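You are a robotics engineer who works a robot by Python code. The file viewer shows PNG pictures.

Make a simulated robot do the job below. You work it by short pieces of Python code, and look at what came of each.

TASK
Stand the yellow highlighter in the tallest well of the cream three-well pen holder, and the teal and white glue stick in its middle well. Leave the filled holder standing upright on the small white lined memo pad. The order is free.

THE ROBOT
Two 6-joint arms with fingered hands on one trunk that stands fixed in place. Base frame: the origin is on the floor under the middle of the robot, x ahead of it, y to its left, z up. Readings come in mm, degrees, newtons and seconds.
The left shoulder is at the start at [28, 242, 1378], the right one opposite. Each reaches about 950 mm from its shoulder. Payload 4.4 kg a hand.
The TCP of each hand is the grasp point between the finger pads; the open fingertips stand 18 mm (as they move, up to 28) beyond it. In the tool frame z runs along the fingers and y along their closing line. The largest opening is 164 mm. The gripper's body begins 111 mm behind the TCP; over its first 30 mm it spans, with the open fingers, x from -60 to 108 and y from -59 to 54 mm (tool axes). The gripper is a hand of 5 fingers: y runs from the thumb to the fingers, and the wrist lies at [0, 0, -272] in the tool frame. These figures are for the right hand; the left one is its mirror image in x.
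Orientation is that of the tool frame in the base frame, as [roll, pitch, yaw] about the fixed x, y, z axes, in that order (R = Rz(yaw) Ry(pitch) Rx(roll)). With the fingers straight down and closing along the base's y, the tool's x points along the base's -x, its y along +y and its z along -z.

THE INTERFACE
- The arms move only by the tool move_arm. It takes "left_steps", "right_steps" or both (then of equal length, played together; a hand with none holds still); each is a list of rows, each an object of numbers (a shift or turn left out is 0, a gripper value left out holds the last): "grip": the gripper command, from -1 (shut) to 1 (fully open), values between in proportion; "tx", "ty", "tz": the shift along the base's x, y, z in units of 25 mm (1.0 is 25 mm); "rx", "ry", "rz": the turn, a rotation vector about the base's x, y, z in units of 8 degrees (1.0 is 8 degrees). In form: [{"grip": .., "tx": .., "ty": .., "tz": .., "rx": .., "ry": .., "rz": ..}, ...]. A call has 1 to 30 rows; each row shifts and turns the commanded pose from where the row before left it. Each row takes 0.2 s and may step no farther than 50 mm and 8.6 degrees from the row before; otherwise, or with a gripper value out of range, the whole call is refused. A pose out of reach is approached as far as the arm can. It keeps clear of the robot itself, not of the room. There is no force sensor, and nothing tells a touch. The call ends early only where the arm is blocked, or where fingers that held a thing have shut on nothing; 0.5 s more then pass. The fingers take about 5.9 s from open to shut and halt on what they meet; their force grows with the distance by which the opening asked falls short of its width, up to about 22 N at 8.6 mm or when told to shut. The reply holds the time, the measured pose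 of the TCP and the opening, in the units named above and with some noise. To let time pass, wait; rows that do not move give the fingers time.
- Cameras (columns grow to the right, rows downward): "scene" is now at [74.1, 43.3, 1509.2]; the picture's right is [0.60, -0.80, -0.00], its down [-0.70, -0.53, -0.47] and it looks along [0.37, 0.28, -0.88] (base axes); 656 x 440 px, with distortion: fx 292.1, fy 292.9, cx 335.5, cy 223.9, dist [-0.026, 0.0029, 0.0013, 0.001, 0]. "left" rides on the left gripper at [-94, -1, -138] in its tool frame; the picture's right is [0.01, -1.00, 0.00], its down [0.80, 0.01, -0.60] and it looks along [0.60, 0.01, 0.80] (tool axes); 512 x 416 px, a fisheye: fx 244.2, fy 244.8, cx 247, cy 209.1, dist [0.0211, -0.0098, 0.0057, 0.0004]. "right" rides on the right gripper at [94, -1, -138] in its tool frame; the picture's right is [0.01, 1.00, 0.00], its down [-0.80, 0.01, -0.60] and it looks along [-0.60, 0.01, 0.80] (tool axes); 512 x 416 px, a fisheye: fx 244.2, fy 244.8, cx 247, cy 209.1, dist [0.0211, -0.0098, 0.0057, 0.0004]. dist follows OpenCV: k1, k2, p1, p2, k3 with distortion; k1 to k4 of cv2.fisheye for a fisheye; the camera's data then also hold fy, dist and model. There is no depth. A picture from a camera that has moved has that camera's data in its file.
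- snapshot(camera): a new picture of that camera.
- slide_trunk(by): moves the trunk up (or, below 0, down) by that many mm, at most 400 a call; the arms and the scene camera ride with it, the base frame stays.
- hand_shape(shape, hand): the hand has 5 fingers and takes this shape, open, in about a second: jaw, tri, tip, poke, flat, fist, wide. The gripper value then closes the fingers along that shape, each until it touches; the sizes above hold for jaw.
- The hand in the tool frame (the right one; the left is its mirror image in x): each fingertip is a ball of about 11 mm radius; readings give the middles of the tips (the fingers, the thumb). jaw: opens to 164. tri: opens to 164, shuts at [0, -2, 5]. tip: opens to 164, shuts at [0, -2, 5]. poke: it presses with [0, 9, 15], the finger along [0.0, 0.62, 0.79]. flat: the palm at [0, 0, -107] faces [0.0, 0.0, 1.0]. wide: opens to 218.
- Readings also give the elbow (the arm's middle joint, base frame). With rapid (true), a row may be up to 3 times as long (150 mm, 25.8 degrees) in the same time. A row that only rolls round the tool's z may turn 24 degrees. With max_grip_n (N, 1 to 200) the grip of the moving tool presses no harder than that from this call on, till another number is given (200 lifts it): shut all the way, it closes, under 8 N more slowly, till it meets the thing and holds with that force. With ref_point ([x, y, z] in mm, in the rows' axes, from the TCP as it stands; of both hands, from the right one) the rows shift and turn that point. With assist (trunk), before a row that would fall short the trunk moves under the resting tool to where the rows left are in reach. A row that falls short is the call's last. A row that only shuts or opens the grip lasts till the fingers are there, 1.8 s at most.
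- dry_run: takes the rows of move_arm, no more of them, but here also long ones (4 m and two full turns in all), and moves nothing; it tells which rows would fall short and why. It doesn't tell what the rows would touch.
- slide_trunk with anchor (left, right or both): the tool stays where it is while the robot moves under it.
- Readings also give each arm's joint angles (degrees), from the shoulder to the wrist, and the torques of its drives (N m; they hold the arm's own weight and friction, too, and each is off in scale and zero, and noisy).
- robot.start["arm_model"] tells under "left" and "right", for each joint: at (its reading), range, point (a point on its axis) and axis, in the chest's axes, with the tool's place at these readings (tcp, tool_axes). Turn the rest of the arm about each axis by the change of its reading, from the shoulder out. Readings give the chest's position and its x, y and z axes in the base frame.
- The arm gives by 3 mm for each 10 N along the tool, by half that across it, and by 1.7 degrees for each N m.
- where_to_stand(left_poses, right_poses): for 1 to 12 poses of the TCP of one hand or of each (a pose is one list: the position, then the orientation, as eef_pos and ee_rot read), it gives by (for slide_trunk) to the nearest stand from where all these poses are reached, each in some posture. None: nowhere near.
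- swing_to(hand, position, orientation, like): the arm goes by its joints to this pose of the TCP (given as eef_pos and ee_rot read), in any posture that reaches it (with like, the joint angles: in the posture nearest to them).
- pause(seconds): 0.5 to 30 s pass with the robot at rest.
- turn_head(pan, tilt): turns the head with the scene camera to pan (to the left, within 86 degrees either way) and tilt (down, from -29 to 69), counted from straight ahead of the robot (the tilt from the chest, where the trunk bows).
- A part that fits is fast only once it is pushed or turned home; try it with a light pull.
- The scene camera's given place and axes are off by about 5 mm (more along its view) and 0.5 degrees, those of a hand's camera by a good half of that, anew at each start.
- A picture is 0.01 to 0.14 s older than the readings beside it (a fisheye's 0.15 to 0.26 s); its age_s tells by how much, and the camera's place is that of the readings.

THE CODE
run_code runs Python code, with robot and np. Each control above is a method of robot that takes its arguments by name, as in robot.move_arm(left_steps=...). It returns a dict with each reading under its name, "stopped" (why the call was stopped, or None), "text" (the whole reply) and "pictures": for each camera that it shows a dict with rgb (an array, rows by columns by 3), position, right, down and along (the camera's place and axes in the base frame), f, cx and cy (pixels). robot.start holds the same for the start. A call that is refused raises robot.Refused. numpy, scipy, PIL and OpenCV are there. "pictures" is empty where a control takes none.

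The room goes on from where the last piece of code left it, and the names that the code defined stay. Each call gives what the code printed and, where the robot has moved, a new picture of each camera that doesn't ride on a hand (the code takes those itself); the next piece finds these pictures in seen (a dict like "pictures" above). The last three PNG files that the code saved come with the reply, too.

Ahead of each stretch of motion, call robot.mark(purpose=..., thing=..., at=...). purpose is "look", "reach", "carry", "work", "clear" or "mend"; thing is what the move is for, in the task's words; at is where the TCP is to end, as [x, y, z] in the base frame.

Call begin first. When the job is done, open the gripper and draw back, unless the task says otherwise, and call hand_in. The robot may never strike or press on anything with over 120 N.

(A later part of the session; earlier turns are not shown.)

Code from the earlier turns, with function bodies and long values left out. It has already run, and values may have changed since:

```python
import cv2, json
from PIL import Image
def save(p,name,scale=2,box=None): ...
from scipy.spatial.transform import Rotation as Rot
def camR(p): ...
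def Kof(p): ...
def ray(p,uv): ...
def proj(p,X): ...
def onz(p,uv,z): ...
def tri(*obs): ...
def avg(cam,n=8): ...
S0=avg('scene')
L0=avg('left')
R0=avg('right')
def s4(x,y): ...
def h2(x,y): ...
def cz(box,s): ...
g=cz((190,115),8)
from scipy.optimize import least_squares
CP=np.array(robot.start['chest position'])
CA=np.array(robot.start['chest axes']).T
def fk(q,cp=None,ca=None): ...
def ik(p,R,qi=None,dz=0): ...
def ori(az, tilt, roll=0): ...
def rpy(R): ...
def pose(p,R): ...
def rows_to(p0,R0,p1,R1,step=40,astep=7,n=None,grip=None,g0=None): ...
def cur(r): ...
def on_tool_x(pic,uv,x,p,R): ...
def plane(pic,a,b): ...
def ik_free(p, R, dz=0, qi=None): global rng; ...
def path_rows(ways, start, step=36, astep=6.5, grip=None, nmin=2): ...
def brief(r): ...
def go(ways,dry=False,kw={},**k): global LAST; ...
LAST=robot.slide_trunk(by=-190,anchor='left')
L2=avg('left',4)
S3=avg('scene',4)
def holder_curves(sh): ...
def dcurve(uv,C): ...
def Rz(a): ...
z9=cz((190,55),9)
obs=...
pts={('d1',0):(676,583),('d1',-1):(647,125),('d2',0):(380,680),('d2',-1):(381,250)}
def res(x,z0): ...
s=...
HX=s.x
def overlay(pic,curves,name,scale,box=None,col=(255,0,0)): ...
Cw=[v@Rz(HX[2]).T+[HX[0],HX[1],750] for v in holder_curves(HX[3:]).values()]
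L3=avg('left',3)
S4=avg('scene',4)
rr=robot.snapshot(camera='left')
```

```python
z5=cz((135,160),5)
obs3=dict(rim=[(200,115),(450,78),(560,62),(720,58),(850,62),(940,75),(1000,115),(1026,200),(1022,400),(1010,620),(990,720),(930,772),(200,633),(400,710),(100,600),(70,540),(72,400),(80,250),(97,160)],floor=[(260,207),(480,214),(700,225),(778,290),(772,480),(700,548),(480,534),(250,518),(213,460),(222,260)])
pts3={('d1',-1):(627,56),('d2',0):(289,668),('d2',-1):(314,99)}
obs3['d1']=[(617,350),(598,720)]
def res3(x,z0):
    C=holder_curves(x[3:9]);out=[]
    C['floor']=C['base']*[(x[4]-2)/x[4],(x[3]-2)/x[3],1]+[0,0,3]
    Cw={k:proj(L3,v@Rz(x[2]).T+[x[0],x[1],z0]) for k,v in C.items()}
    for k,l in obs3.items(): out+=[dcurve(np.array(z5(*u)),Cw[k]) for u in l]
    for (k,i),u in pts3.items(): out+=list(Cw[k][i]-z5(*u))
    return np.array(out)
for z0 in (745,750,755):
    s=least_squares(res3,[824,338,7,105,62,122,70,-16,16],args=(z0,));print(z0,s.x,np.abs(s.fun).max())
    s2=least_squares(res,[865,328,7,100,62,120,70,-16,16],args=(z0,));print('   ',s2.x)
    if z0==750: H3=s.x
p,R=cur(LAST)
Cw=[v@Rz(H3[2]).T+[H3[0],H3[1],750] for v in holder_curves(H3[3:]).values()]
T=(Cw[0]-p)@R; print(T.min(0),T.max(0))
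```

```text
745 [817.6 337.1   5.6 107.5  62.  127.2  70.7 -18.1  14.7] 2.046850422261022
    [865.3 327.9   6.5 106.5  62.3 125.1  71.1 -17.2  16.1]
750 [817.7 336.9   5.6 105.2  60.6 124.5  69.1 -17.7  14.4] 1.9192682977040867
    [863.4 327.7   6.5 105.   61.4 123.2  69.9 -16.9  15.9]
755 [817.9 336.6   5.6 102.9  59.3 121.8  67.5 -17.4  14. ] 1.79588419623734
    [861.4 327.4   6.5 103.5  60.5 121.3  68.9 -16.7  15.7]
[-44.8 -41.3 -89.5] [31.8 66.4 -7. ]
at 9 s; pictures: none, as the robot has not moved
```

```python
robot.mark(purpose='reach',thing='cream three-well pen holder',at=[808,338,804])
go([([808,338,804],ori(6,42))],step=22)
L4=avg('left',3)
overlay(L4,Cw,'l.png',2)
```

```text
stopped None
clock 10.5
left_eef_pos [807.1, 335.7, 804.1]
left_ee_rot [-180.0, 42.5, -174.0]
left_grip_width 148.6
left_fingertips [[-42.8, 85.3, 6.4], [-14.2, 85.4, 6.8], [14.1, 85.5, 6.6], [43.5, 86.3, 7.2], [-0.2, -89.0, 3.1]]
left_joint angles [41.7, 20.0, 0.0, 66.1, 12.3, -62.9, 101.2]
left_joint torques [26.67, 5.98, 0.0, 10.17, -0.48, 1.97, -0.24]
left_elbow [293.4, 328.9, 954.7]
chest position [18.5, 0.3, 1186.4]
right_eef_pos [662.0, -241.4, 770.1]
EXTRA left joints allow a turn about the tool's z of [270.0, -70.0]
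at 10 s; pictures: scene, l.png
```

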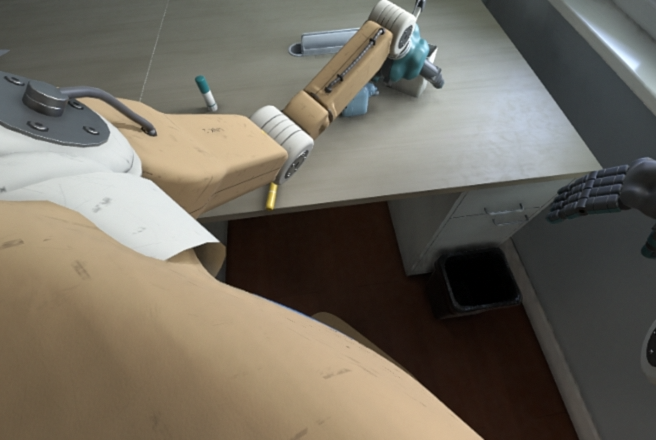

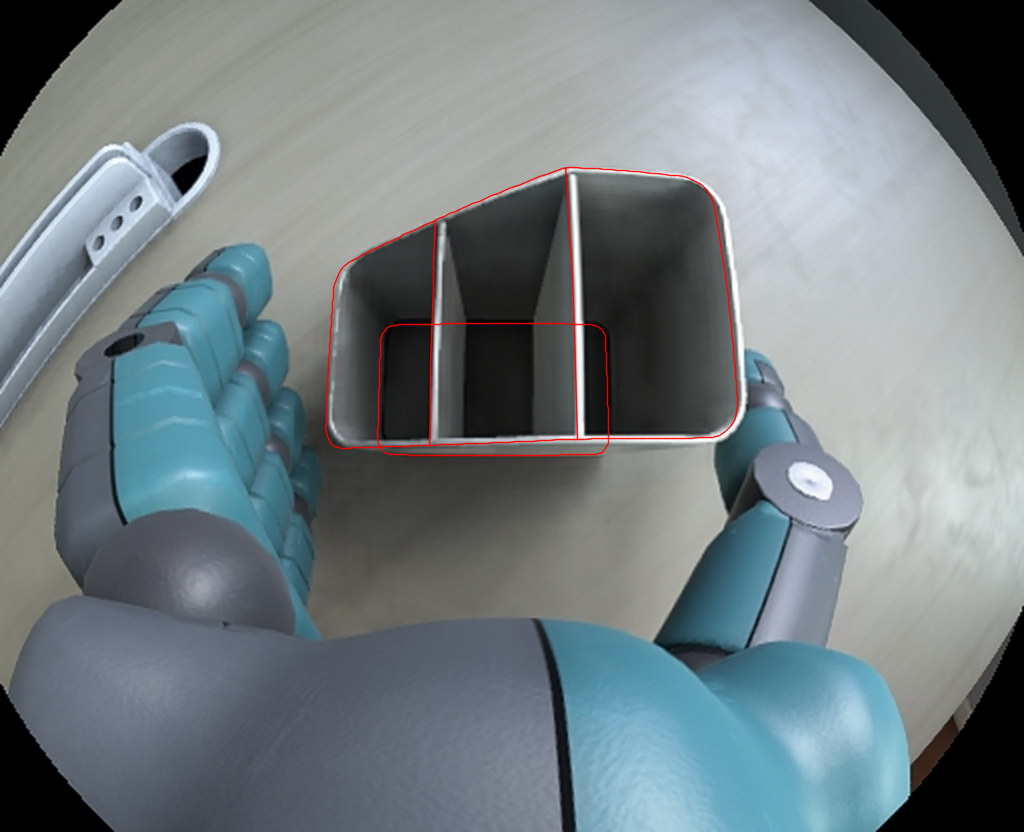

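```python
LAST=robot.move_arm(left_steps=[{'grip':0.1},{'grip':0.1},{'grip':0.1}]); brief(LAST)
L5=avg('left',3); G5=cur(LAST)
overlay(L5,Cw,'l.png',2)
```

```text
stopped None
clock 12.2
left_eef_pos [806.7, 336.5, 803.6]
left_ee_rot [180.0, 42.2, -174.1]
left_grip_width 100.7
left_fingertips [[-43.1, 62.4, 5.8], [-14.1, 64.0, 6.2], [14.1, 63.1, 6.1], [43.2, 62.7, 6.1], [0.5, -64.2, 3.3]]
left_joint angles [41.6, 20.0, 0.0, 66.3, 12.3, -63.0, 101.1]
left_joint torques [26.87, 5.1, -0.19, 10.71, -0.56, 2.05, -0.17]
left_elbow [292.9, 330.6, 954.1]
chest position [18.6, 0.3, 1186.4]
right_eef_pos [661.9, -241.3, 770.1]
EXTRA left joints allow a turn about the tool's z of [270.0, -70.0]
at 12 s; pictures: scene, l.png
```

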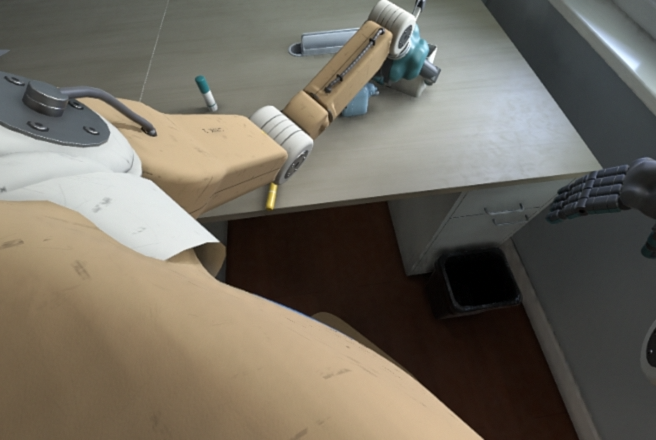

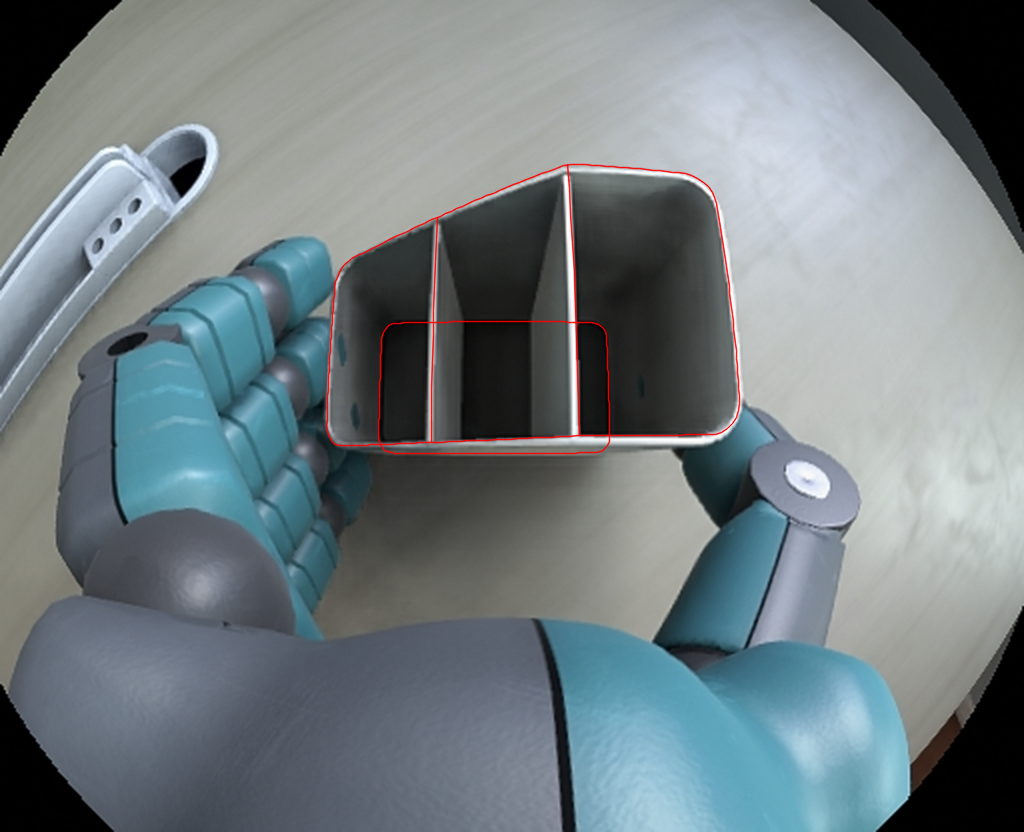

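```python
def setchest(r):
    global CP,CA
    CP=np.array(r['chest position']);CA=np.array(r['chest axes']).T
def sim(rows,r=None,dz=0,every=1,start=None,q=None):
    r=r or LAST; setchest(r); p,R=start or cur(r); q=np.array(r['left_joint angles']) if q is None else q
    for i,w in enumerate(rows):
        p=p+25*np.array([w.get(k,0) for k in('tx','ty','tz')]);R=Rot.from_rotvec(np.radians(8*np.array([w.get(k,0) for k in('rx','ry','rz')]))).as_matrix()@R
        q,e=ik(p,R,q,dz)
        if i%every==0 or i==len(rows)-1: print(i,p,q,round(e,1),'elbow',fk(q,CP+[0,0,dz])[2][3])
    return q
W=[([800,338,885],ori(5,42.2)),([740,370,920],ori(0,42.2)),([520,500,920],ori(-30,42.2)),([330,640,900],ori(-60,42.2)),([297,684,868],ori(-64,42.2))]
rows=path_rows(W,cur(LAST),step=34); sim(rows); go(W,dry=True,step=34)
```

```text
0 [806.4 336.6 823.6] [ 43.9  20.9   0.   64.1  13.7 -63.8 100.3] 0.0 elbow [302.2 329.  966.4]
1 [804.2 337.  858.7] [ 44.9  22.4   0.   68.   15.  -68.7 100.5] 0.0 elbow [306.3 336.2 974.2]
2 [800.1 338.  884.7] [ 45.5  23.7   0.   71.1  16.3 -72.3 100.7] 0.0 elbow [308.6 342.8 980. ]
3 [782.1 347.  905. ] [ 43.6  26.8   0.   77.   20.6 -76.1  99.5] 0.0 elbow [298.6 362.9 978.9]
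4 [750.8 364.  918.7] [ 39.5  31.6   0.   84.8  26.5 -79.3  99.3] 0.0 elbow [276.2 394.7 974.5]
5 [723.2 379.3 920. ] [ 35.2  36.5   0.   89.9  33.3 -79.3  97.9] 0.0 elbow [250.8 425.7 973.3]
6 [695.8 394.6 920. ] [ 30.8  42.1   0.   93.8  41.3 -77.7  95.9] 0.0 elbow [222.4 458.4 978.6]
7 [667.7 410.5 920. ] [ 26.   48.5   0.   96.9  49.7 -74.7  93.7] 0.0 elbow [191.  491.2 991.1]
8 [639.3 426.8 920. ] [ 20.9  55.5   0.   99.1  58.7 -70.3  90.8] 0.0 elbow [ 157.5  522.3 1011.4]
9 [610.7 443.6 920. ] [ 15.2  63.    0.  100.5  68.4 -64.5  86.5] 0.0 elbow [ 123.1  549.9 1040.1]
10 [582.3 460.7 920. ] [  8.8  70.9   0.  100.9  79.2 -57.8  80.2] 0.0 elbow [  90.5  571.9 1076.9]
11 [554.1 478.  920. ] [  1.5  79.2   0.  100.4  91.9 -50.5  71. ] 0.0 elbow [  62.5  586.8 1120.9]
12 [526.6 495.7 920. ] [ -6.7  87.7   0.   99.1 107.9 -43.7  57.6] 0.0 elbow [  42.9  593.8 1170.5]
13 [499.3 513.5 919.8] [-16.7  96.9   0.   96.7 129.9 -38.3  37.7] 0.0 elbow [  36.   592.2 1225. ]
14 [471.3 531.7 918.8] [-31.6 109.3   0.   92.7 164.  -36.6   6.8] 2.0 elbow [  55.4  577.7 1289.5]
15 [443.1 550.2 917.1] [-32.1 106.8   0.   87.5 164.  -45.    0.6] 9.0 elbow [  46.5  581.8 1277.3]
16 [415.4 569.1 914.7] [-32.9 104.8   0.   82.3 164.  -52.9  -5.5] 12.2 elbow [  38.9  584.7 1267.5]
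17 [388.7 588.5 911.5] [-34.  103.3   0.   77.5 164.  -60.  -11.5] 11.4 elbow [  32.4  586.5 1259.9]
18 [363.7 608.3 907.5] [-35.4 102.1   0.   73.1 164.  -66.  -17.3] 6.9 elbow [  26.8  587.7 1254.6]
19 [341.1 628.7 902.8] [-35.  100.1   0.   68.7 161.7 -71.8 -21.8] 0.0 elbow [  19.7  589.5 1244.9]
20 [321.3 649.9 895.7] [-25.8  93.1   0.   61.6 150.1 -80.8 -21.2] 0.0 elbow [  11.   593.5 1205.3]
21 [304.6 672.4 878. ] [-16.3  86.3   0.   52.5 138.9 -89.5 -23.1] 0.0 elbow [  16.6  593.4 1163.1]
22 [297. 684. 868.] [-10.9  83.2   0.   46.6 133.  -94.1 -25.2] 0.0 elbow [  26.6  591.7 1143.4]
23 left hand would fall short: row 15, 16, 17, 18, 19 (row 15: joint 4 at its end (1 is at the shoulder); short by 21.0 mm and 3.0 degrees; another posture of the arm reaches the last pose; with assist the robot looks for a place from which the rows are in reach)
left fingertips at the last pose, as now bent (base frame): [[369.0, 680.0, 893.0], [360.0, 699.0, 874.0], [351.0, 718.0, 855.0], [341.0, 737.0, 836.0], [241.0, 654.0, 867.0]]
at 12 s; pictures: scene
```

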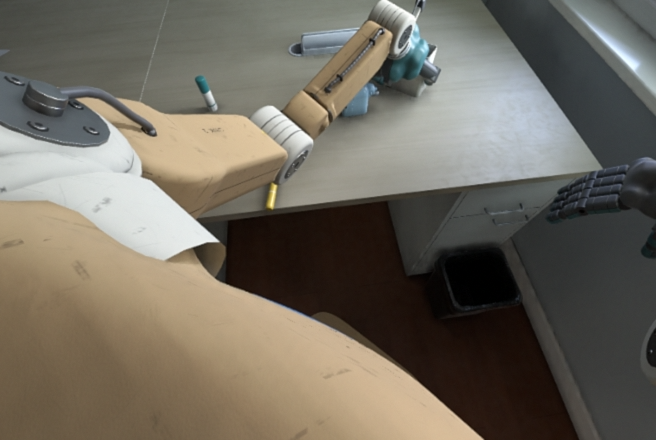

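```python
p,R=cur(LAST)
for up in (90,110):
  for azf in (-64,-58):
    print('up',up,azf)
    W=[([730,385,910],ori(-4,42.2)),([530,515,910],ori(-32,42.2)),([330,645,895],ori(azf+3,42.2)),([297,684,868],ori(azf,42.2)),([297,684,812],ori(azf,42.2))]
    st=(p+[0,0,up],R); rows=path_rows(W,st,step=34); sim(rows,dz=up,start=st,every=3)
print('blue top',tri((S0,s4(740,385)),(S3,h2(708,196))))
```

```text
up 90 -64
0 [793.2 345.  897.5] [ 40.8  21.9   0.   66.2  16.  -62.7  98.1] 0.0 elbow [ 287.7  338.9 1044.9]
3 [711.9 396.6 910. ] [ 27.5  34.7   0.   83.4  36.4 -66.4  87.9] 0.0 elbow [ 212.5  424.9 1031.6]
6 [630.  449.7 910. ] [ 14.8  50.2   0.   89.7  61.2 -60.7  74.5] 0.0 elbow [ 131.8  506.3 1064.8]
9 [548.  503.3 910. ] [  2.   65.3   0.   88.5  90.2 -53.6  51.3] 0.0 elbow [  63.3  560.9 1130. ]
12 [463.3 555.2 908.6] [ -9.7  76.2   0.   81.6 118.9 -55.3  20.1] 0.0 elbow [  21.9  583.9 1191.7]
15 [378.3 607.  902.3] [-15.4  79.5   0.   69.1 132.3 -69.   -5.9] 0.0 elbow [   7.2  587.9 1212.8]
18 [306.4 671.9 883.3] [ -5.   74.1   0.   43.4 123.2 -91.4 -26.2] 0.0 elbow [  37.5  580.5 1178.9]
21 [297. 684. 812.] [ 17.2  64.7   0.   10.  100.9 -98.5 -45.4] 4.0 elbow [ 130.2  553.3 1142.1]
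up 90 -58
0 [793.2 345.  897.5] [ 40.8  21.9   0.   66.2  16.  -62.7  98.1] 0.0 elbow [ 287.7  338.9 1044.9]
3 [711.9 396.6 910. ] [ 27.5  34.7   0.   83.4  36.4 -66.4  87.9] 0.0 elbow [ 212.5  424.9 1031.6]
6 [630.  449.7 910. ] [ 14.8  50.2   0.   89.7  61.2 -60.7  74.5] 0.0 elbow [ 131.8  506.3 1064.8]
9 [548.  503.3 910. ] [  2.   65.3   0.   88.5  90.2 -53.6  51.3] 0.0 elbow [  63.3  560.9 1130. ]
12 [463.3 555.2 908.6] [-11.2  77.    0.   83.2 119.2 -52.7  22. ] 0.0 elbow [  17.6  585.  1196.7]
15 [378.3 607.  902.3] [-20.1  81.7   0.   72.8 136.6 -62.7  -4. ] 0.0 elbow [  -3.1  589.7 1228.3]
18 [306.4 671.9 883.3] [-12.7  76.3   0.   50.1 130.9 -83.5 -21.7] 0.0 elbow [  11.5  583.9 1193.1]
21 [297. 684. 812.] [  4.4  65.9   0.   26.2 113.6 -91.9 -34. ] 0.0 elbow [  73.7  561.8 1134.5]
up 110 -64
0 [793.  345.1 912.7] [ 40.6  21.7   0.   65.7  15.9 -62.   98. ] 0.0 elbow [ 286.8  338.3 1063.8]
3 [710.8 397.3 910. ] [ 26.6  33.6   0.   81.7  36.  -64.   86.4] 0.0 elbow [ 208.2  420.2 1045.3]
6 [629.  450.4 910. ] [ 14.2  48.4   0.   88.   60.6 -59.3  72.3] 0.0 elbow [ 129.6  499.4 1075.6]
9 [547.4 503.7 910. ] [  2.2  62.7   0.   86.8  88.8 -53.7  49.2] 0.0 elbow [  64.   553.6 1135.2]
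12 [462.7 555.5 908.5] [ -8.4  72.8   0.   79.8 115.9 -56.4  19.2] 0.0 elbow [  23.4  578.3 1191.6]
15 [378.  607.2 902.2] [-13.1  76.1   0.   67.1 128.5 -70.1  -6.3] 0.0 elbow [   9.7  583.5 1211.9]
18 [306.3 672.  883.2] [ -2.   71.5   0.   39.7 119.5 -92.1 -28.2] 0.0 elbow [  47.5  575.4 1183.8]
21 [297. 684. 812.] [ 16.5  63.3   0.   10.  100.9 -96.4 -46.2] 9.9 elbow [ 128.9  549.9 1153.6]
up 110 -58
0 [793.  345.1 912.7] [ 40.6  21.7   0.   65.7  15.9 -62.   98. ] 0.0 elbow [ 286.8  338.3 1063.8]
3 [710.8 397.3 910. ] [ 26.6  33.6   0.   81.7  36.  -64.   86.4] 0.0 elbow [ 208.2  420.2 1045.3]
6 [629.  450.4 910. ] [ 14.2  48.4   0.   88.   60.6 -59.3  72.3] 0.0 elbow [ 129.6  499.4 1075.6]
9 [547.4 503.7 910. ] [  2.2  62.7   0.   86.8  88.8 -53.7  49.2] 0.0 elbow [  64.   553.6 1135.2]
12 [462.7 555.5 908.5] [ -9.7  73.5   0.   81.4 115.9 -53.9  21.3] 0.0 elbow [  18.7  579.4 1195.7]
15 [378.  607.2 902.2] [-17.4  78.    0.   70.9 132.1 -64.   -3.8] 0.0 elbow [  -2.3  585.7 1225. ]
18 [306.3 672.  883.2] [ -9.7  73.4   0.   47.  127.2 -84.4 -22.9] 0.0 elbow [  18.8  579.3 1195.3]
21 [297. 684. 812.] [ 14.9  63.2   0.   10.  104.9 -94.6 -42.6] 0.8 elbow [ 121.7  550.5 1150.6]
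blue top (array([630.7, 394.1, 801.4]), [2.0, 2.0])
at 12 s; pictures: none, as the robot has not moved
```

```python
robot.mark(purpose='carry',thing='cream three-well pen holder',at=[297,684,812])
LAST=robot.slide_trunk(by=62); brief(LAST)
L6=avg('left',2)
def inhand(Cw,G,now): return [((c-G[0])@G[1])@now[1].T+now[0] for c in Cw]
overlay(L6,inhand(Cw,G5,cur(LAST)),'l.png',2)
W=[([785,348,908],ori(4,42.2)),([720,390,922],ori(-5,42.2)),([530,515,915],ori(-32,42.2)),([335,640,885],ori(-58,42.2)),([297,684,860],ori(-62,42.2))]
sim(path_rows(W+[([297,684,810],ori(-62,42.2))],cur(LAST),step=34),every=3); go(W,dry=True,step=34)
```

```text
stopped None
clock 13.6
left_eef_pos [806.6, 336.9, 863.7]
left_ee_rot [180.0, 42.2, -174.1]
left_grip_width 100.8
left_fingertips [[-43.1, 62.4, 5.8], [-14.1, 64.0, 6.2], [14.1, 63.1, 6.1], [43.2, 62.7, 6.1], [0.5, -64.2, 3.3]]
left_joint angles [41.7, 19.7, 0.0, 64.2, 12.3, -62.2, 100.6]
left_joint torques [27.65, 5.84, -0.07, 11.54, -0.55, 2.01, -0.1]
left_elbow [292.1, 329.7, 1020.7]
chest position [15.0, 0.7, 1246.8]
right_eef_pos [661.0, -241.5, 829.8]
0 [801.1 339.4 882.5] [ 42.5  20.9   0.   64.2  14.2 -63.5  99.4] 0.0 elbow [ 296.6  331.3 1026. ]
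3 [730.3 383.2 921.6] [ 32.1  32.8   0.   83.3  31.9 -71.6  92.5] 0.0 elbow [ 238.9  411.1 1015. ]
6 [646.2 438.5 920.7] [ 18.6  49.7   0.   91.6  57.2 -65.8  81.1] 0.0 elbow [ 152.5  502.1 1042.3]
9 [562.1 494.  916.8] [  4.4  66.7   0.   91.3  86.9 -55.7  59.4] 0.0 elbow [  72.5  564.2 1110.7]
12 [476.3 547.4 910.7] [-10.   79.6   0.   85.3 118.6 -53.1  27. ] 0.0 elbow [  22.4  588.8 1182.5]
15 [388.8 599.2 898.3] [-19.4  84.2   0.   74.3 136.8 -63.8  -1.7] 0.0 elbow [   1.   592.3 1211.9]
18 [312.2 665.  876.2] [-11.9  78.    0.   51.5 130.  -86.  -20.9] 0.0 elbow [  14.3  586.8 1173.3]
21 [297. 684. 810.] [  4.9  67.9   0.   27.4 111.9 -95.6 -34.3] 0.0 elbow [  74.7  566.8 1117.7]
21 every row is in reach
left fingertips at the last pose, as now bent (base frame): [[370.0, 682.0, 888.0], [359.0, 701.0, 868.0], [350.0, 719.0, 849.0], [340.0, 738.0, 830.0], [242.0, 652.0, 861.0]]
at 14 s; pictures: scene, l.png
```

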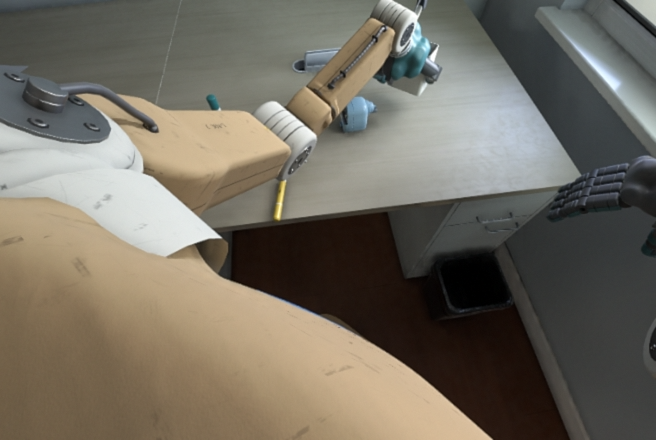

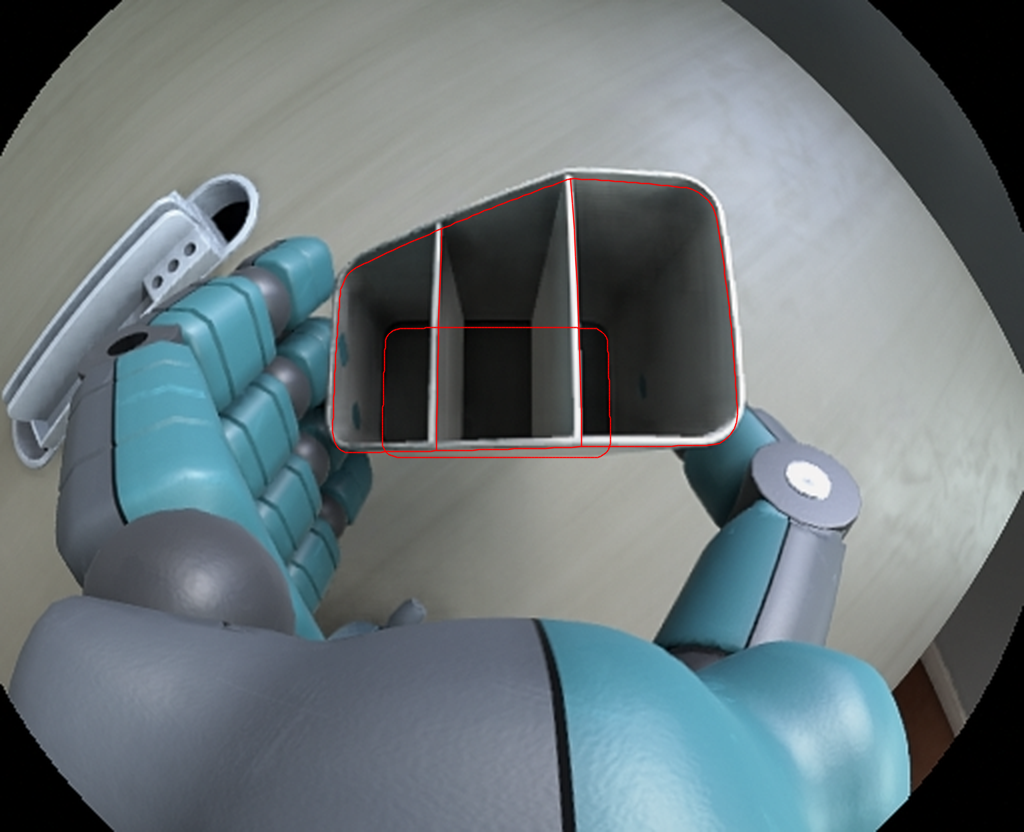

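```python
ps,Rs=np.array([476.5,489.0,1006.1]),Rot.from_euler('xyz',[-180,-0.15,179.9],degrees=True).as_matrix()
def orth(M): u,_,v=np.linalg.svd(M);return u@v
Rtc=Rs.T@orth(camR(L0)); ptc=Rs.T@(L0['position']-ps); print(ptc,np.round(Rtc,3).tolist())
def tool_of(pic):
    R=orth(camR(pic))@Rtc.T; return pic['position']-R@ptc,R
def now(): return tool_of(avg('left',2))
def go(ways,dry=False,kw={},**k):
    global LAST
    rows=path_rows(ways,now(),**k)
    if dry:
        print(len(rows),robot.dry_run(left_steps=rows)['text']);return
    LAST=robot.move_arm(left_steps=rows,**kw); brief(LAST); return LAST
for n,L in [('L2',L2),('L3',L3),('L4',L4),('L5',L5),('L6',L6)]: print(n,tool_of(L)[0],rpy(tool_of(L)[1]))
G5=tool_of(L5)
go(W,step=34)
L7=avg('left',3);S7=avg('scene',3)
print(tool_of(L7)[0],rpy(tool_of(L7)[1]))
PAD=np.array([[340.8,753.5,753],[387,654.5,753],[262.6,595.5,753],[217,694,753],[340.8,753.5,753]])
overlay(L7,inhand(Cw,G5,tool_of(L7))+[PAD],'l.png',2); overlay(S7,[PAD],'s.png',5,(150,80,350,260))
```

```text
[ -92.5    1.1 -138. ] [[0.011, 0.8, 0.6], [-1.0, 0.01, 0.005], [-0.002, -0.6, 0.8]]
L2 [752.9 313.9 920.4] [ 179.7   42.2 -174.2]
L3 [847.  326.1 810.2] [ 179.8   41.7 -171.2]
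L4 [807.5 332.7 804. ] [ 179.9   42.5 -174. ]
L5 [806.7 333.  803.7] [ 179.9   42.4 -174. ]
L6 [808.4 334.6 866.8] [ 179.8   42.3 -173.9]
stopped None
clock 18.2
left_eef_pos [294.5, 685.9, 861.4]
left_ee_rot [-179.6, 42.3, 118.2]
left_grip_width 100.7
left_fingertips [[-43.1, 62.4, 5.8], [-14.1, 64.0, 6.2], [14.1, 63.1, 6.1], [43.2, 62.7, 6.1], [0.5, -64.2, 3.3]]
left_joint angles [-8.3, 75.9, 0.0, 43.6, 125.9, -91.6, -26.9]
left_joint torques [5.69, 17.02, -0.07, 0.14, 1.98, -0.7, -0.16]
left_elbow [26.1, 585.7, 1161.1]
chest position [12.3, 5.5, 1247.5]
right_eef_pos [661.4, -241.4, 831.2]
EXTRA left joints allow a turn about the tool's z of [140.0, -200.0]
[291.4 684.1 860.3] [-179.8   42.4  118. ]
at 18 s; pictures: scene, l.png, s.png
```

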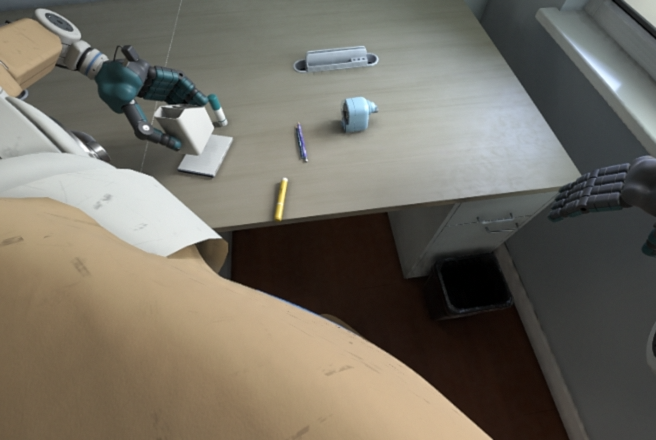

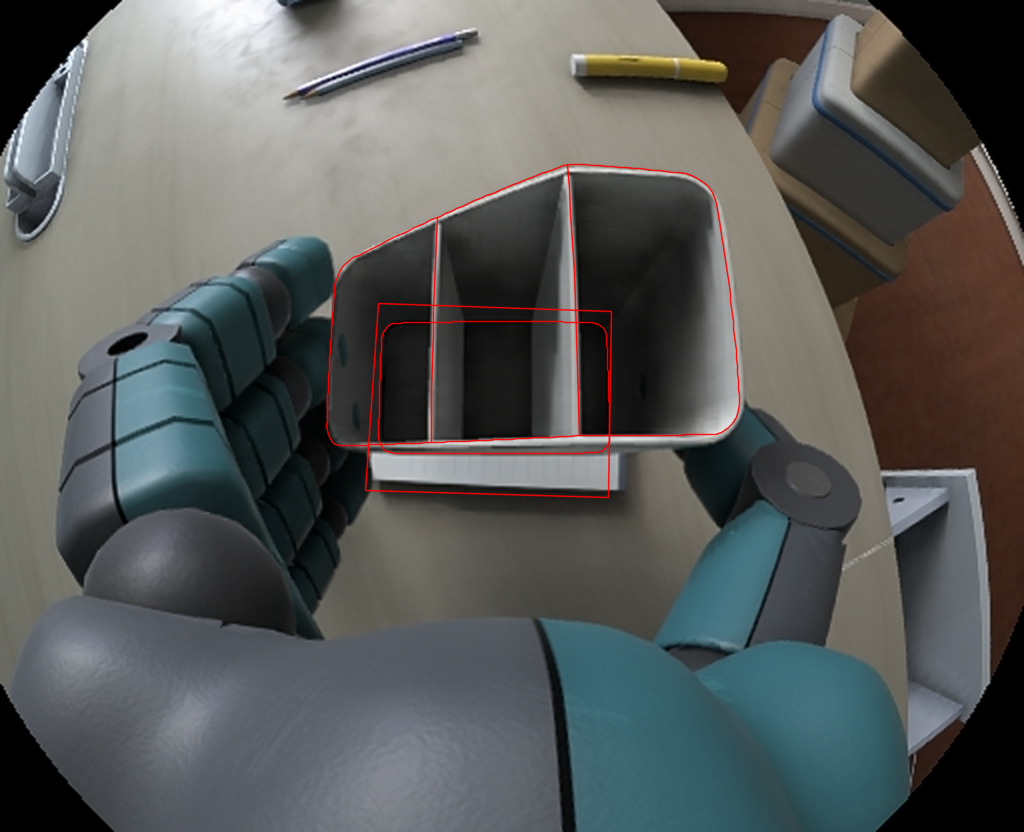

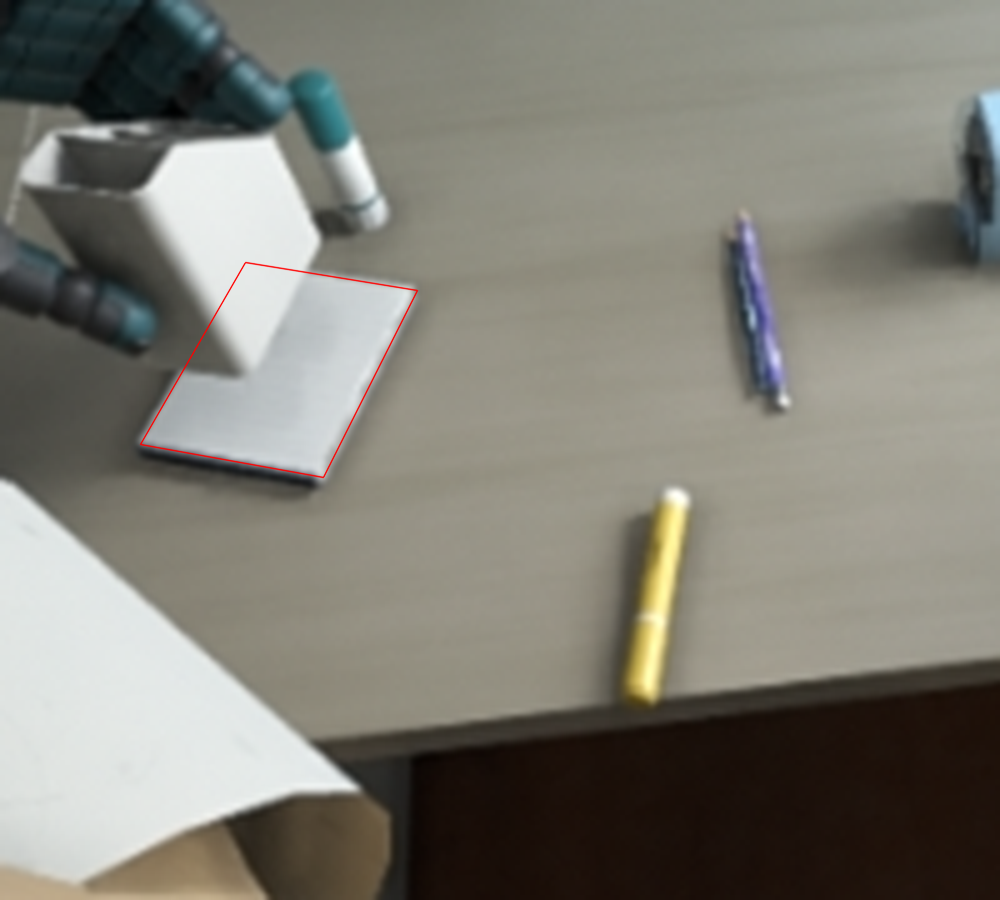

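```python
ptc=np.array([-93.6,-1,-138.])
save(L0,'l0.png',6,(125,145,325,300))
im1=np.array(Image.fromarray(L7['rgb']).crop((170,215,460,300)).resize((1450,425),Image.LANCZOS))
im2=np.array(Image.fromarray(L7['rgb']).crop((110,0,400,85)).resize((1450,425),Image.LANCZOS))
Image.fromarray(np.vstack([im1,im2])).save('l.png')
```

```text
at 18 s; pictures: l0.png, l.png
```

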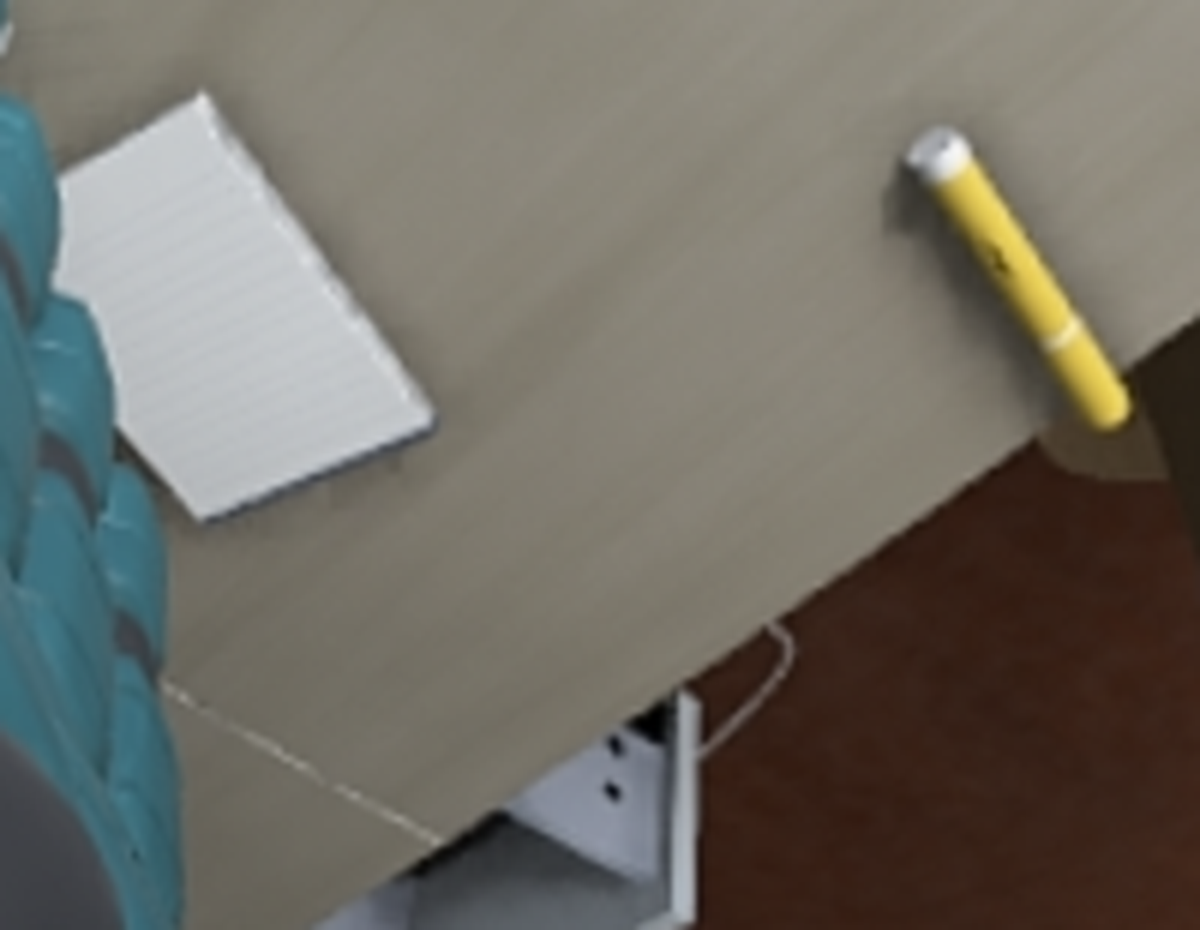

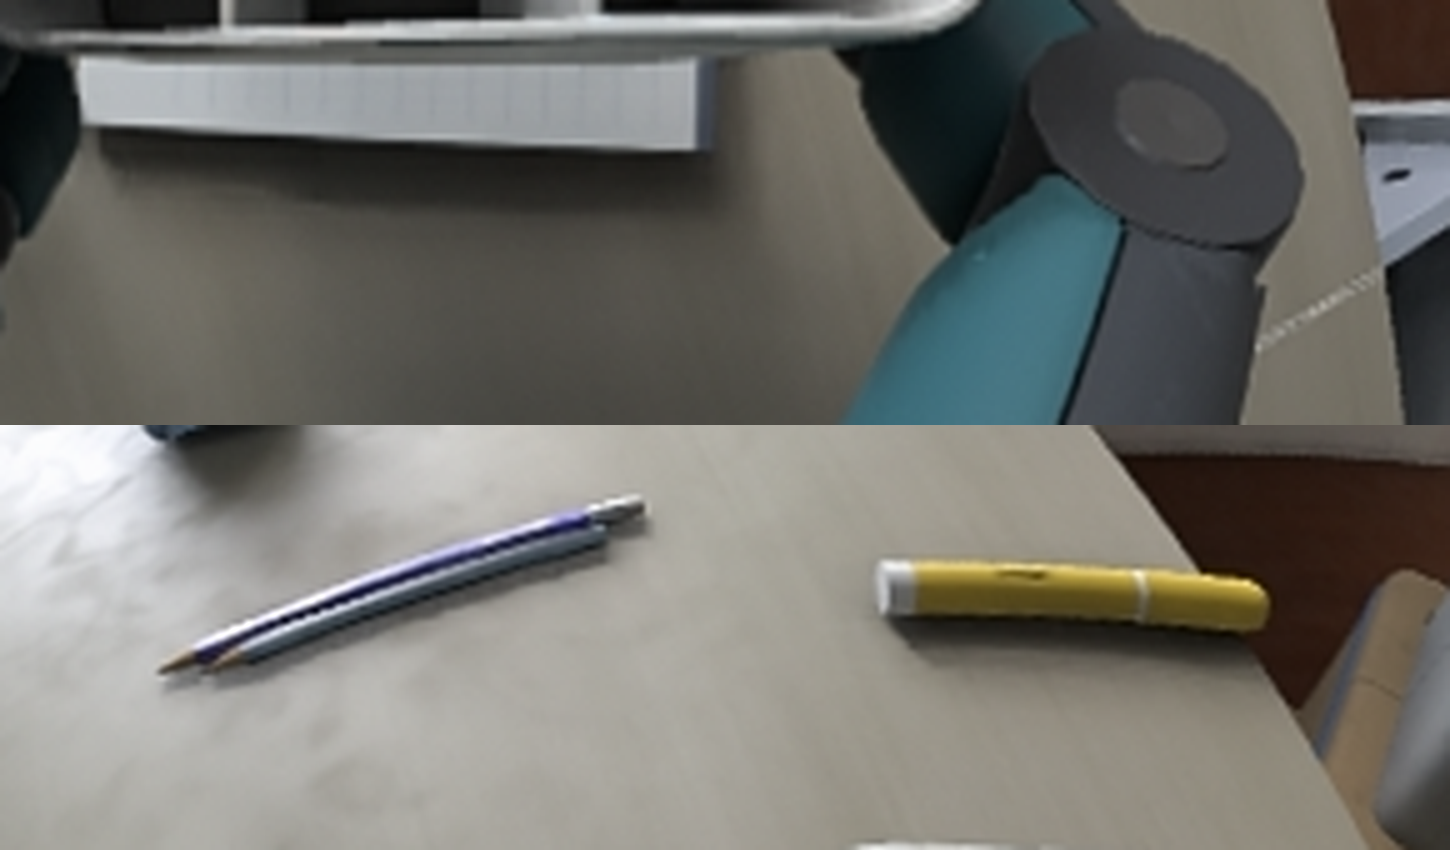

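```python
l0=cz((125,145),6); l7a=cz((170,215),5); l7b=lambda x,y:cz((110,0),5)(x,y-425); s7=cz((150,80),5)
OBS={
'seam':[(L0,'L',l0(444,845)),(L7,'L',l7a(1385,268))],
'tip1':[(L0,'L',h2(419,123)),(L7,'L',l7b(157,673))],
'pend':[(L0,'L',h2(573,248)),(L7,'L',l7b(645,505)),(S7,'S',s7(784,405))],
'hlw':[(L0,'L',l0(935,149)),(L7,'L',l7b(884,588)),(S7,'S',s7(676,496))],
'hlring':[(L0,'L',l0(1070,343)),(L7,'L',l7b(1133,596)),(S7,'S',s7(651,625))],
'hly':[(L0,'L',l0(1115,420)),(L7,'L',l7b(1266,606)),(S7,'S',s7(641,696))],
'padNL':[(L0,'L',l0(200,520)),(L7,'L',l7a(696,149)),(S7,'S',s7(139,444)),(S0,'S',g(68,632))],
'padFL':[(L7,'L',l7a(84,125)),(S0,'S',g(205,362))],
'padFR':[(L0,'L',l0(203,90)),(S7,'S',s7(417,289)),(S0,'S',g(449,403))],
'padNR':[(L0,'L',l0(428,416)),(S7,'S',s7(324,478)),(S0,'S',g(328,684))],
'corner':[(S0,'S',(553,205)),(L2,'L',h2(1000,383)),(R0,'R',h2(528,434))],
}
def corr(p,e):
    q=dict(p);R=orth(camR(p));q['position']=p['position']+R@e[:3];R=R@Rot.from_rotvec(np.radians(e[3:])).as_matrix()
    q['right'],q['down'],q['along']=R.T;return q
def bundle(OBS,same=[]):
    names=list(OBS);X0=np.array([tri(*[(p,u) for p,_,u in OBS[n]])[0] for n in names])
    sig=np.r_[[2,2,3,.25,.25,.25],[3.5,3.5,6,.4,.4,.4],[2,2,3,.25,.25,.25]]
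    def f(x):
        E=dict(L=x[:6],S=x[6:12],R=x[12:18]);X=x[18:].reshape(-1,3);out=list(x[:18]/sig)
        for n,Xi in zip(names,X):
            for p,c,u in OBS[n]: out+=list((proj(corr(p,E[c]),Xi)[0]-u)/.6)
        for grp in same:
            z=np.array([X[names.index(n),2] for n in grp]);out+=list((z-z.mean())/.3)
        return np.array(out)
    s=least_squares(f,np.r_[np.zeros(18),X0.ravel()])
    sd=np.sqrt(np.diag(np.linalg.inv(s.jac.T@s.jac)))
    for i,n in enumerate(names): print(n,s.x[18+3*i:21+3*i],'sd',sd[18+3*i:21+3*i],'raw',X0[i])
    print(np.round(s.x[:18],2).tolist(),np.sqrt(np.mean(s.fun**2)))
    return s.x[:18],dict(zip(names,s.x[18:].reshape(-1,3)))
E,X=bundle(OBS,[['seam','corner'],['padNL','padFL','padFR','padNR'],['hlw','hlring','hly']])
print(np.mean([X[k] for k in ['padNL','padFL','padFR','padNR']],0))
print(inhand([np.array([[H3[0],H3[1],750]])],tool_of(L5),tool_of(L7)))
```

```text
seam [  5.3 629.8 751.9] sd [2.6 1.9 2.6] raw [  8.5 630.1 753.9]
tip1 [549.1 547.9 752.1] sd [1.2 1.4 2.2] raw [551.9 543.8 752.8]
pend [445.8 427.3 752.3] sd [1.1 1.5 2. ] raw [447.1 425.7 754.9]
hlw [362.8 433.  758.1] sd [1.2 1.5 1.8] raw [364.1 431.  758.6]
hlring [296.2 386.5 758.2] sd [1.4 1.7 1.8] raw [297.  385.6 760.8]
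hly [260.3 363.1 758.3] sd [1.5 1.8 1.8] raw [262.2 362.9 761.5]
padNL [213.9 690.9 754.8] sd [1.6 1.5 2.4] raw [216.3 690.3 757.2]
padFL [337.1 749.  754.7] sd [1.2 1.5 2.5] raw [337.4 744.8 762.3]
padFR [385.3 653.7 754.7] sd [1.4 1.6 2.4] raw [388.1 655.5 751.6]
padNR [260.5 596.1 754.6] sd [1.7 1.6 2.4] raw [262.9 597.7 750.2]
corner [ 847.5 -210.3  751.9] sd [2.4 2.6 2.6] raw [ 845.9 -207.6  754.1]
[-1.41, 4.21, 2.55, 0.2, 0.13, -0.39, -2.46, 2.17, -4.77, -0.05, 0.14, 0.06, -0.4, 0.52, 0.02, -0.06, -0.05, 0.01] 0.8144105786696035
[299.2 672.4 754.7]
[array([[298.9, 675.3, 806.7]])]
at 18 s; pictures: none, as the robot has not moved
```

```python
robot.mark(purpose='carry',thing='cream three-well pen holder',at=[295,680,809])
go([([295.3,680.5,809],ori(-63,42.3))],step=14)
L8=avg('left',3);S8=avg('scene',3)
print(tool_of(L8)[0],rpy(tool_of(L8)[1]))
G5=tool_of(L5)
overlay(L8,inhand(Cw,G5,tool_of(L8)),'l.png',2); save(S8,'s.png',8,(140,80,270,200))
```

```text
stopped None
clock 19.7
left_eef_pos [297.9, 682.8, 812.6]
left_ee_rot [179.8, 42.2, 116.8]
left_grip_width 100.2
left_fingertips [[-43.1, 62.4, 5.8], [-14.1, 64.0, 6.2], [14.1, 63.1, 6.1], [43.2, 62.7, 6.1], [0.5, -64.2, 3.3]]
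left_joint angles [0.6, 69.2, 0.0, 33.6, 115.3, -93.9, -32.4]
left_joint torques [5.52, 13.37, 0.37, 0.87, 0.33, -0.07, -0.27]
left_elbow [58.5, 572.9, 1120.8]
chest position [11.9, 2.1, 1247.5]
right_eef_pos [660.7, -242.8, 832.3]
EXTRA left joints allow a turn about the tool's z of [140.0, -200.0]
[298.5 682.5 811.6] [179.5  42.  116.6]
at 20 s; pictures: scene, l.png, s.png
```

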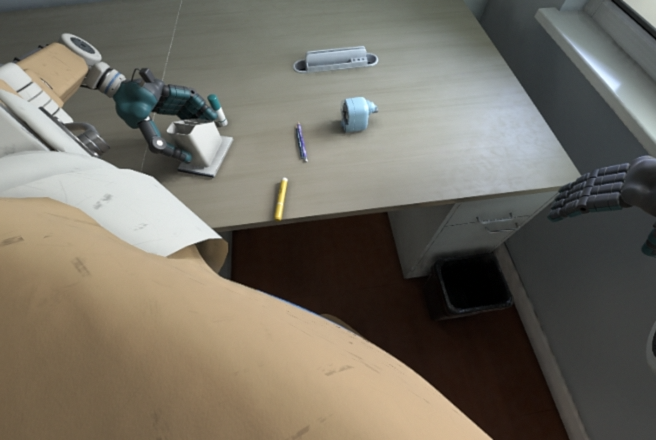

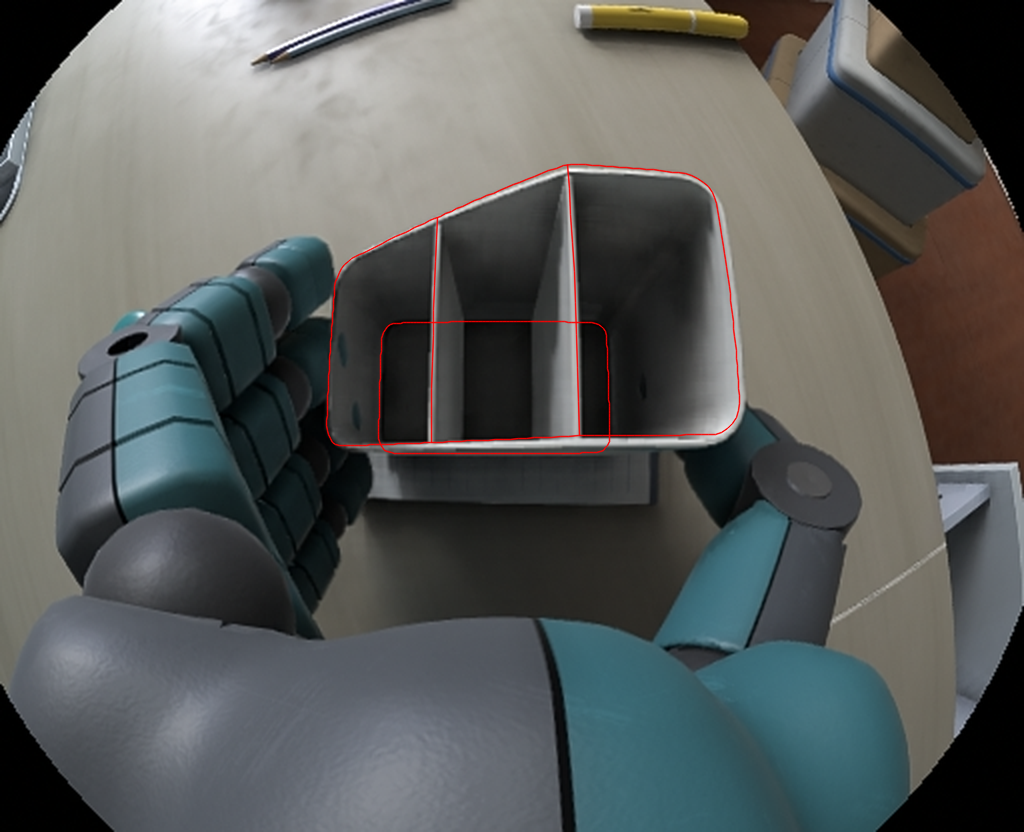

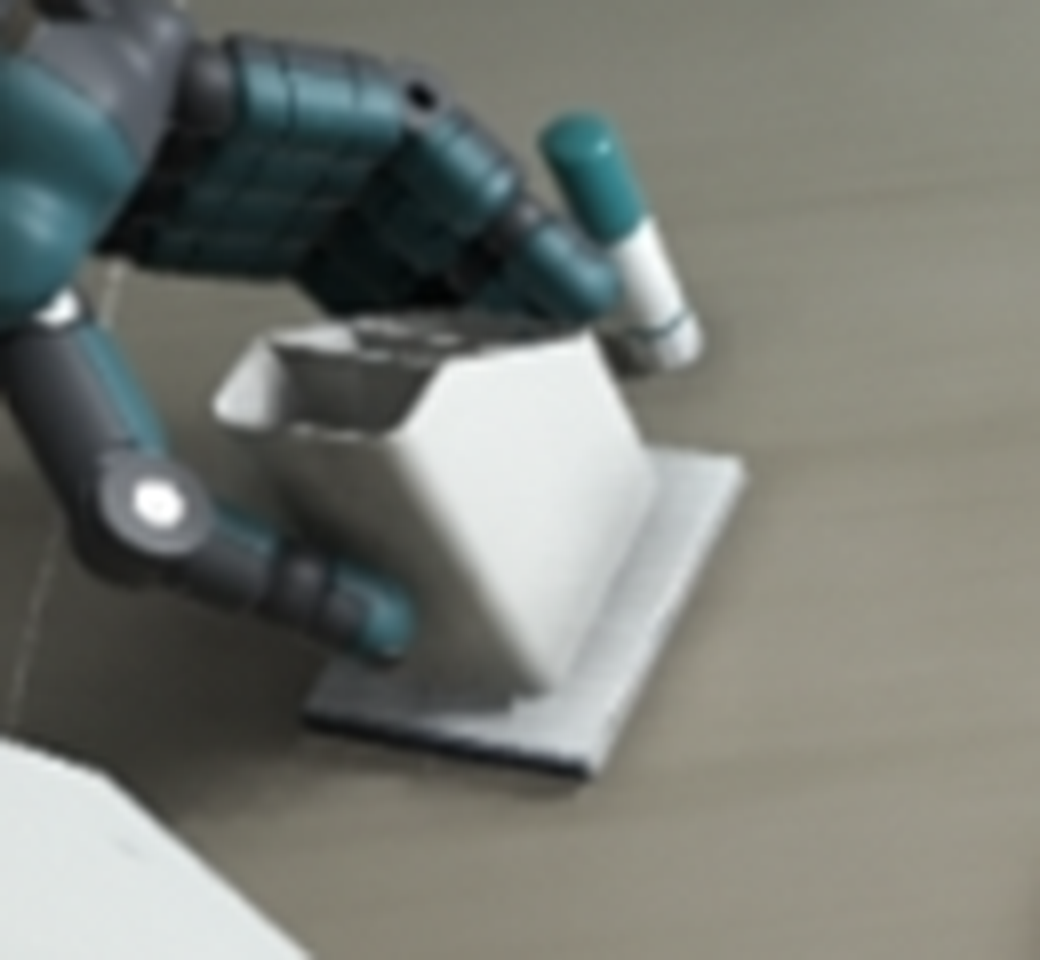

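```python
robot.mark(purpose='clear',thing='cream three-well pen holder',at=[296,681,910])
LAST=robot.move_arm(left_steps=[{'grip':0.58}]); brief(LAST)
L9=avg('left',3); print(tool_of(L9)[0])
if LAST['left_grip_width']>124:
    LAST=robot.slide_trunk(by=103); brief(LAST)
L10=avg('left',3);S10=avg('scene',3)
print(tool_of(L10)[0],rpy(tool_of(L10)[1]))
Cp=inhand(Cw,G5,tool_of(L8))
overlay(L10,Cp,'l.png',2); save(S10,'s.png',8,(140,80,270,200))
```

```text
stopped None
clock 21.0
left_eef_pos [297.2, 682.5, 808.2]
left_ee_rot [-179.9, 41.9, 116.9]
left_grip_width 128.0
left_fingertips [[-42.7, 76.4, 5.6], [-13.8, 75.8, 5.8], [14.6, 76.2, 6.4], [42.9, 75.9, 5.4], [-0.3, -78.8, 3.2]]
left_joint angles [0.5, 69.0, 0.0, 33.7, 115.0, -93.7, -32.3]
left_joint torques [7.19, 16.31, 0.21, 1.34, 1.81, -0.9, -0.1]
left_elbow [54.9, 570.3, 1121.4]
chest position [12.1, 3.7, 1247.3]
right_eef_pos [660.9, -242.3, 832.4]
EXTRA left joints allow a turn about the tool's z of [140.0, -200.0]
[297.8 682.4 808.4]
stopped None
clock 22.8
left_eef_pos [299.1, 684.2, 910.3]
left_ee_rot [-179.8, 41.9, 116.9]
left_grip_width 128.2
left_fingertips [[-42.7, 76.4, 5.6], [-13.8, 75.8, 5.8], [14.6, 76.2, 6.4], [42.9, 75.9, 5.4], [-0.3, -78.8, 3.2]]
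left_joint angles [0.9, 68.6, 0.0, 33.0, 113.9, -94.1, -32.3]
left_joint torques [6.9, 16.57, 0.14, 1.73, 1.85, -0.83, -0.09]
left_elbow [53.2, 573.5, 1225.0]
chest position [9.0, 4.4, 1349.1]
right_eef_pos [660.9, -241.1, 935.7]
[297.1 682.8 911.2] [-179.9   42.   117. ]
at 23 s; pictures: scene, l.png, s.png
```

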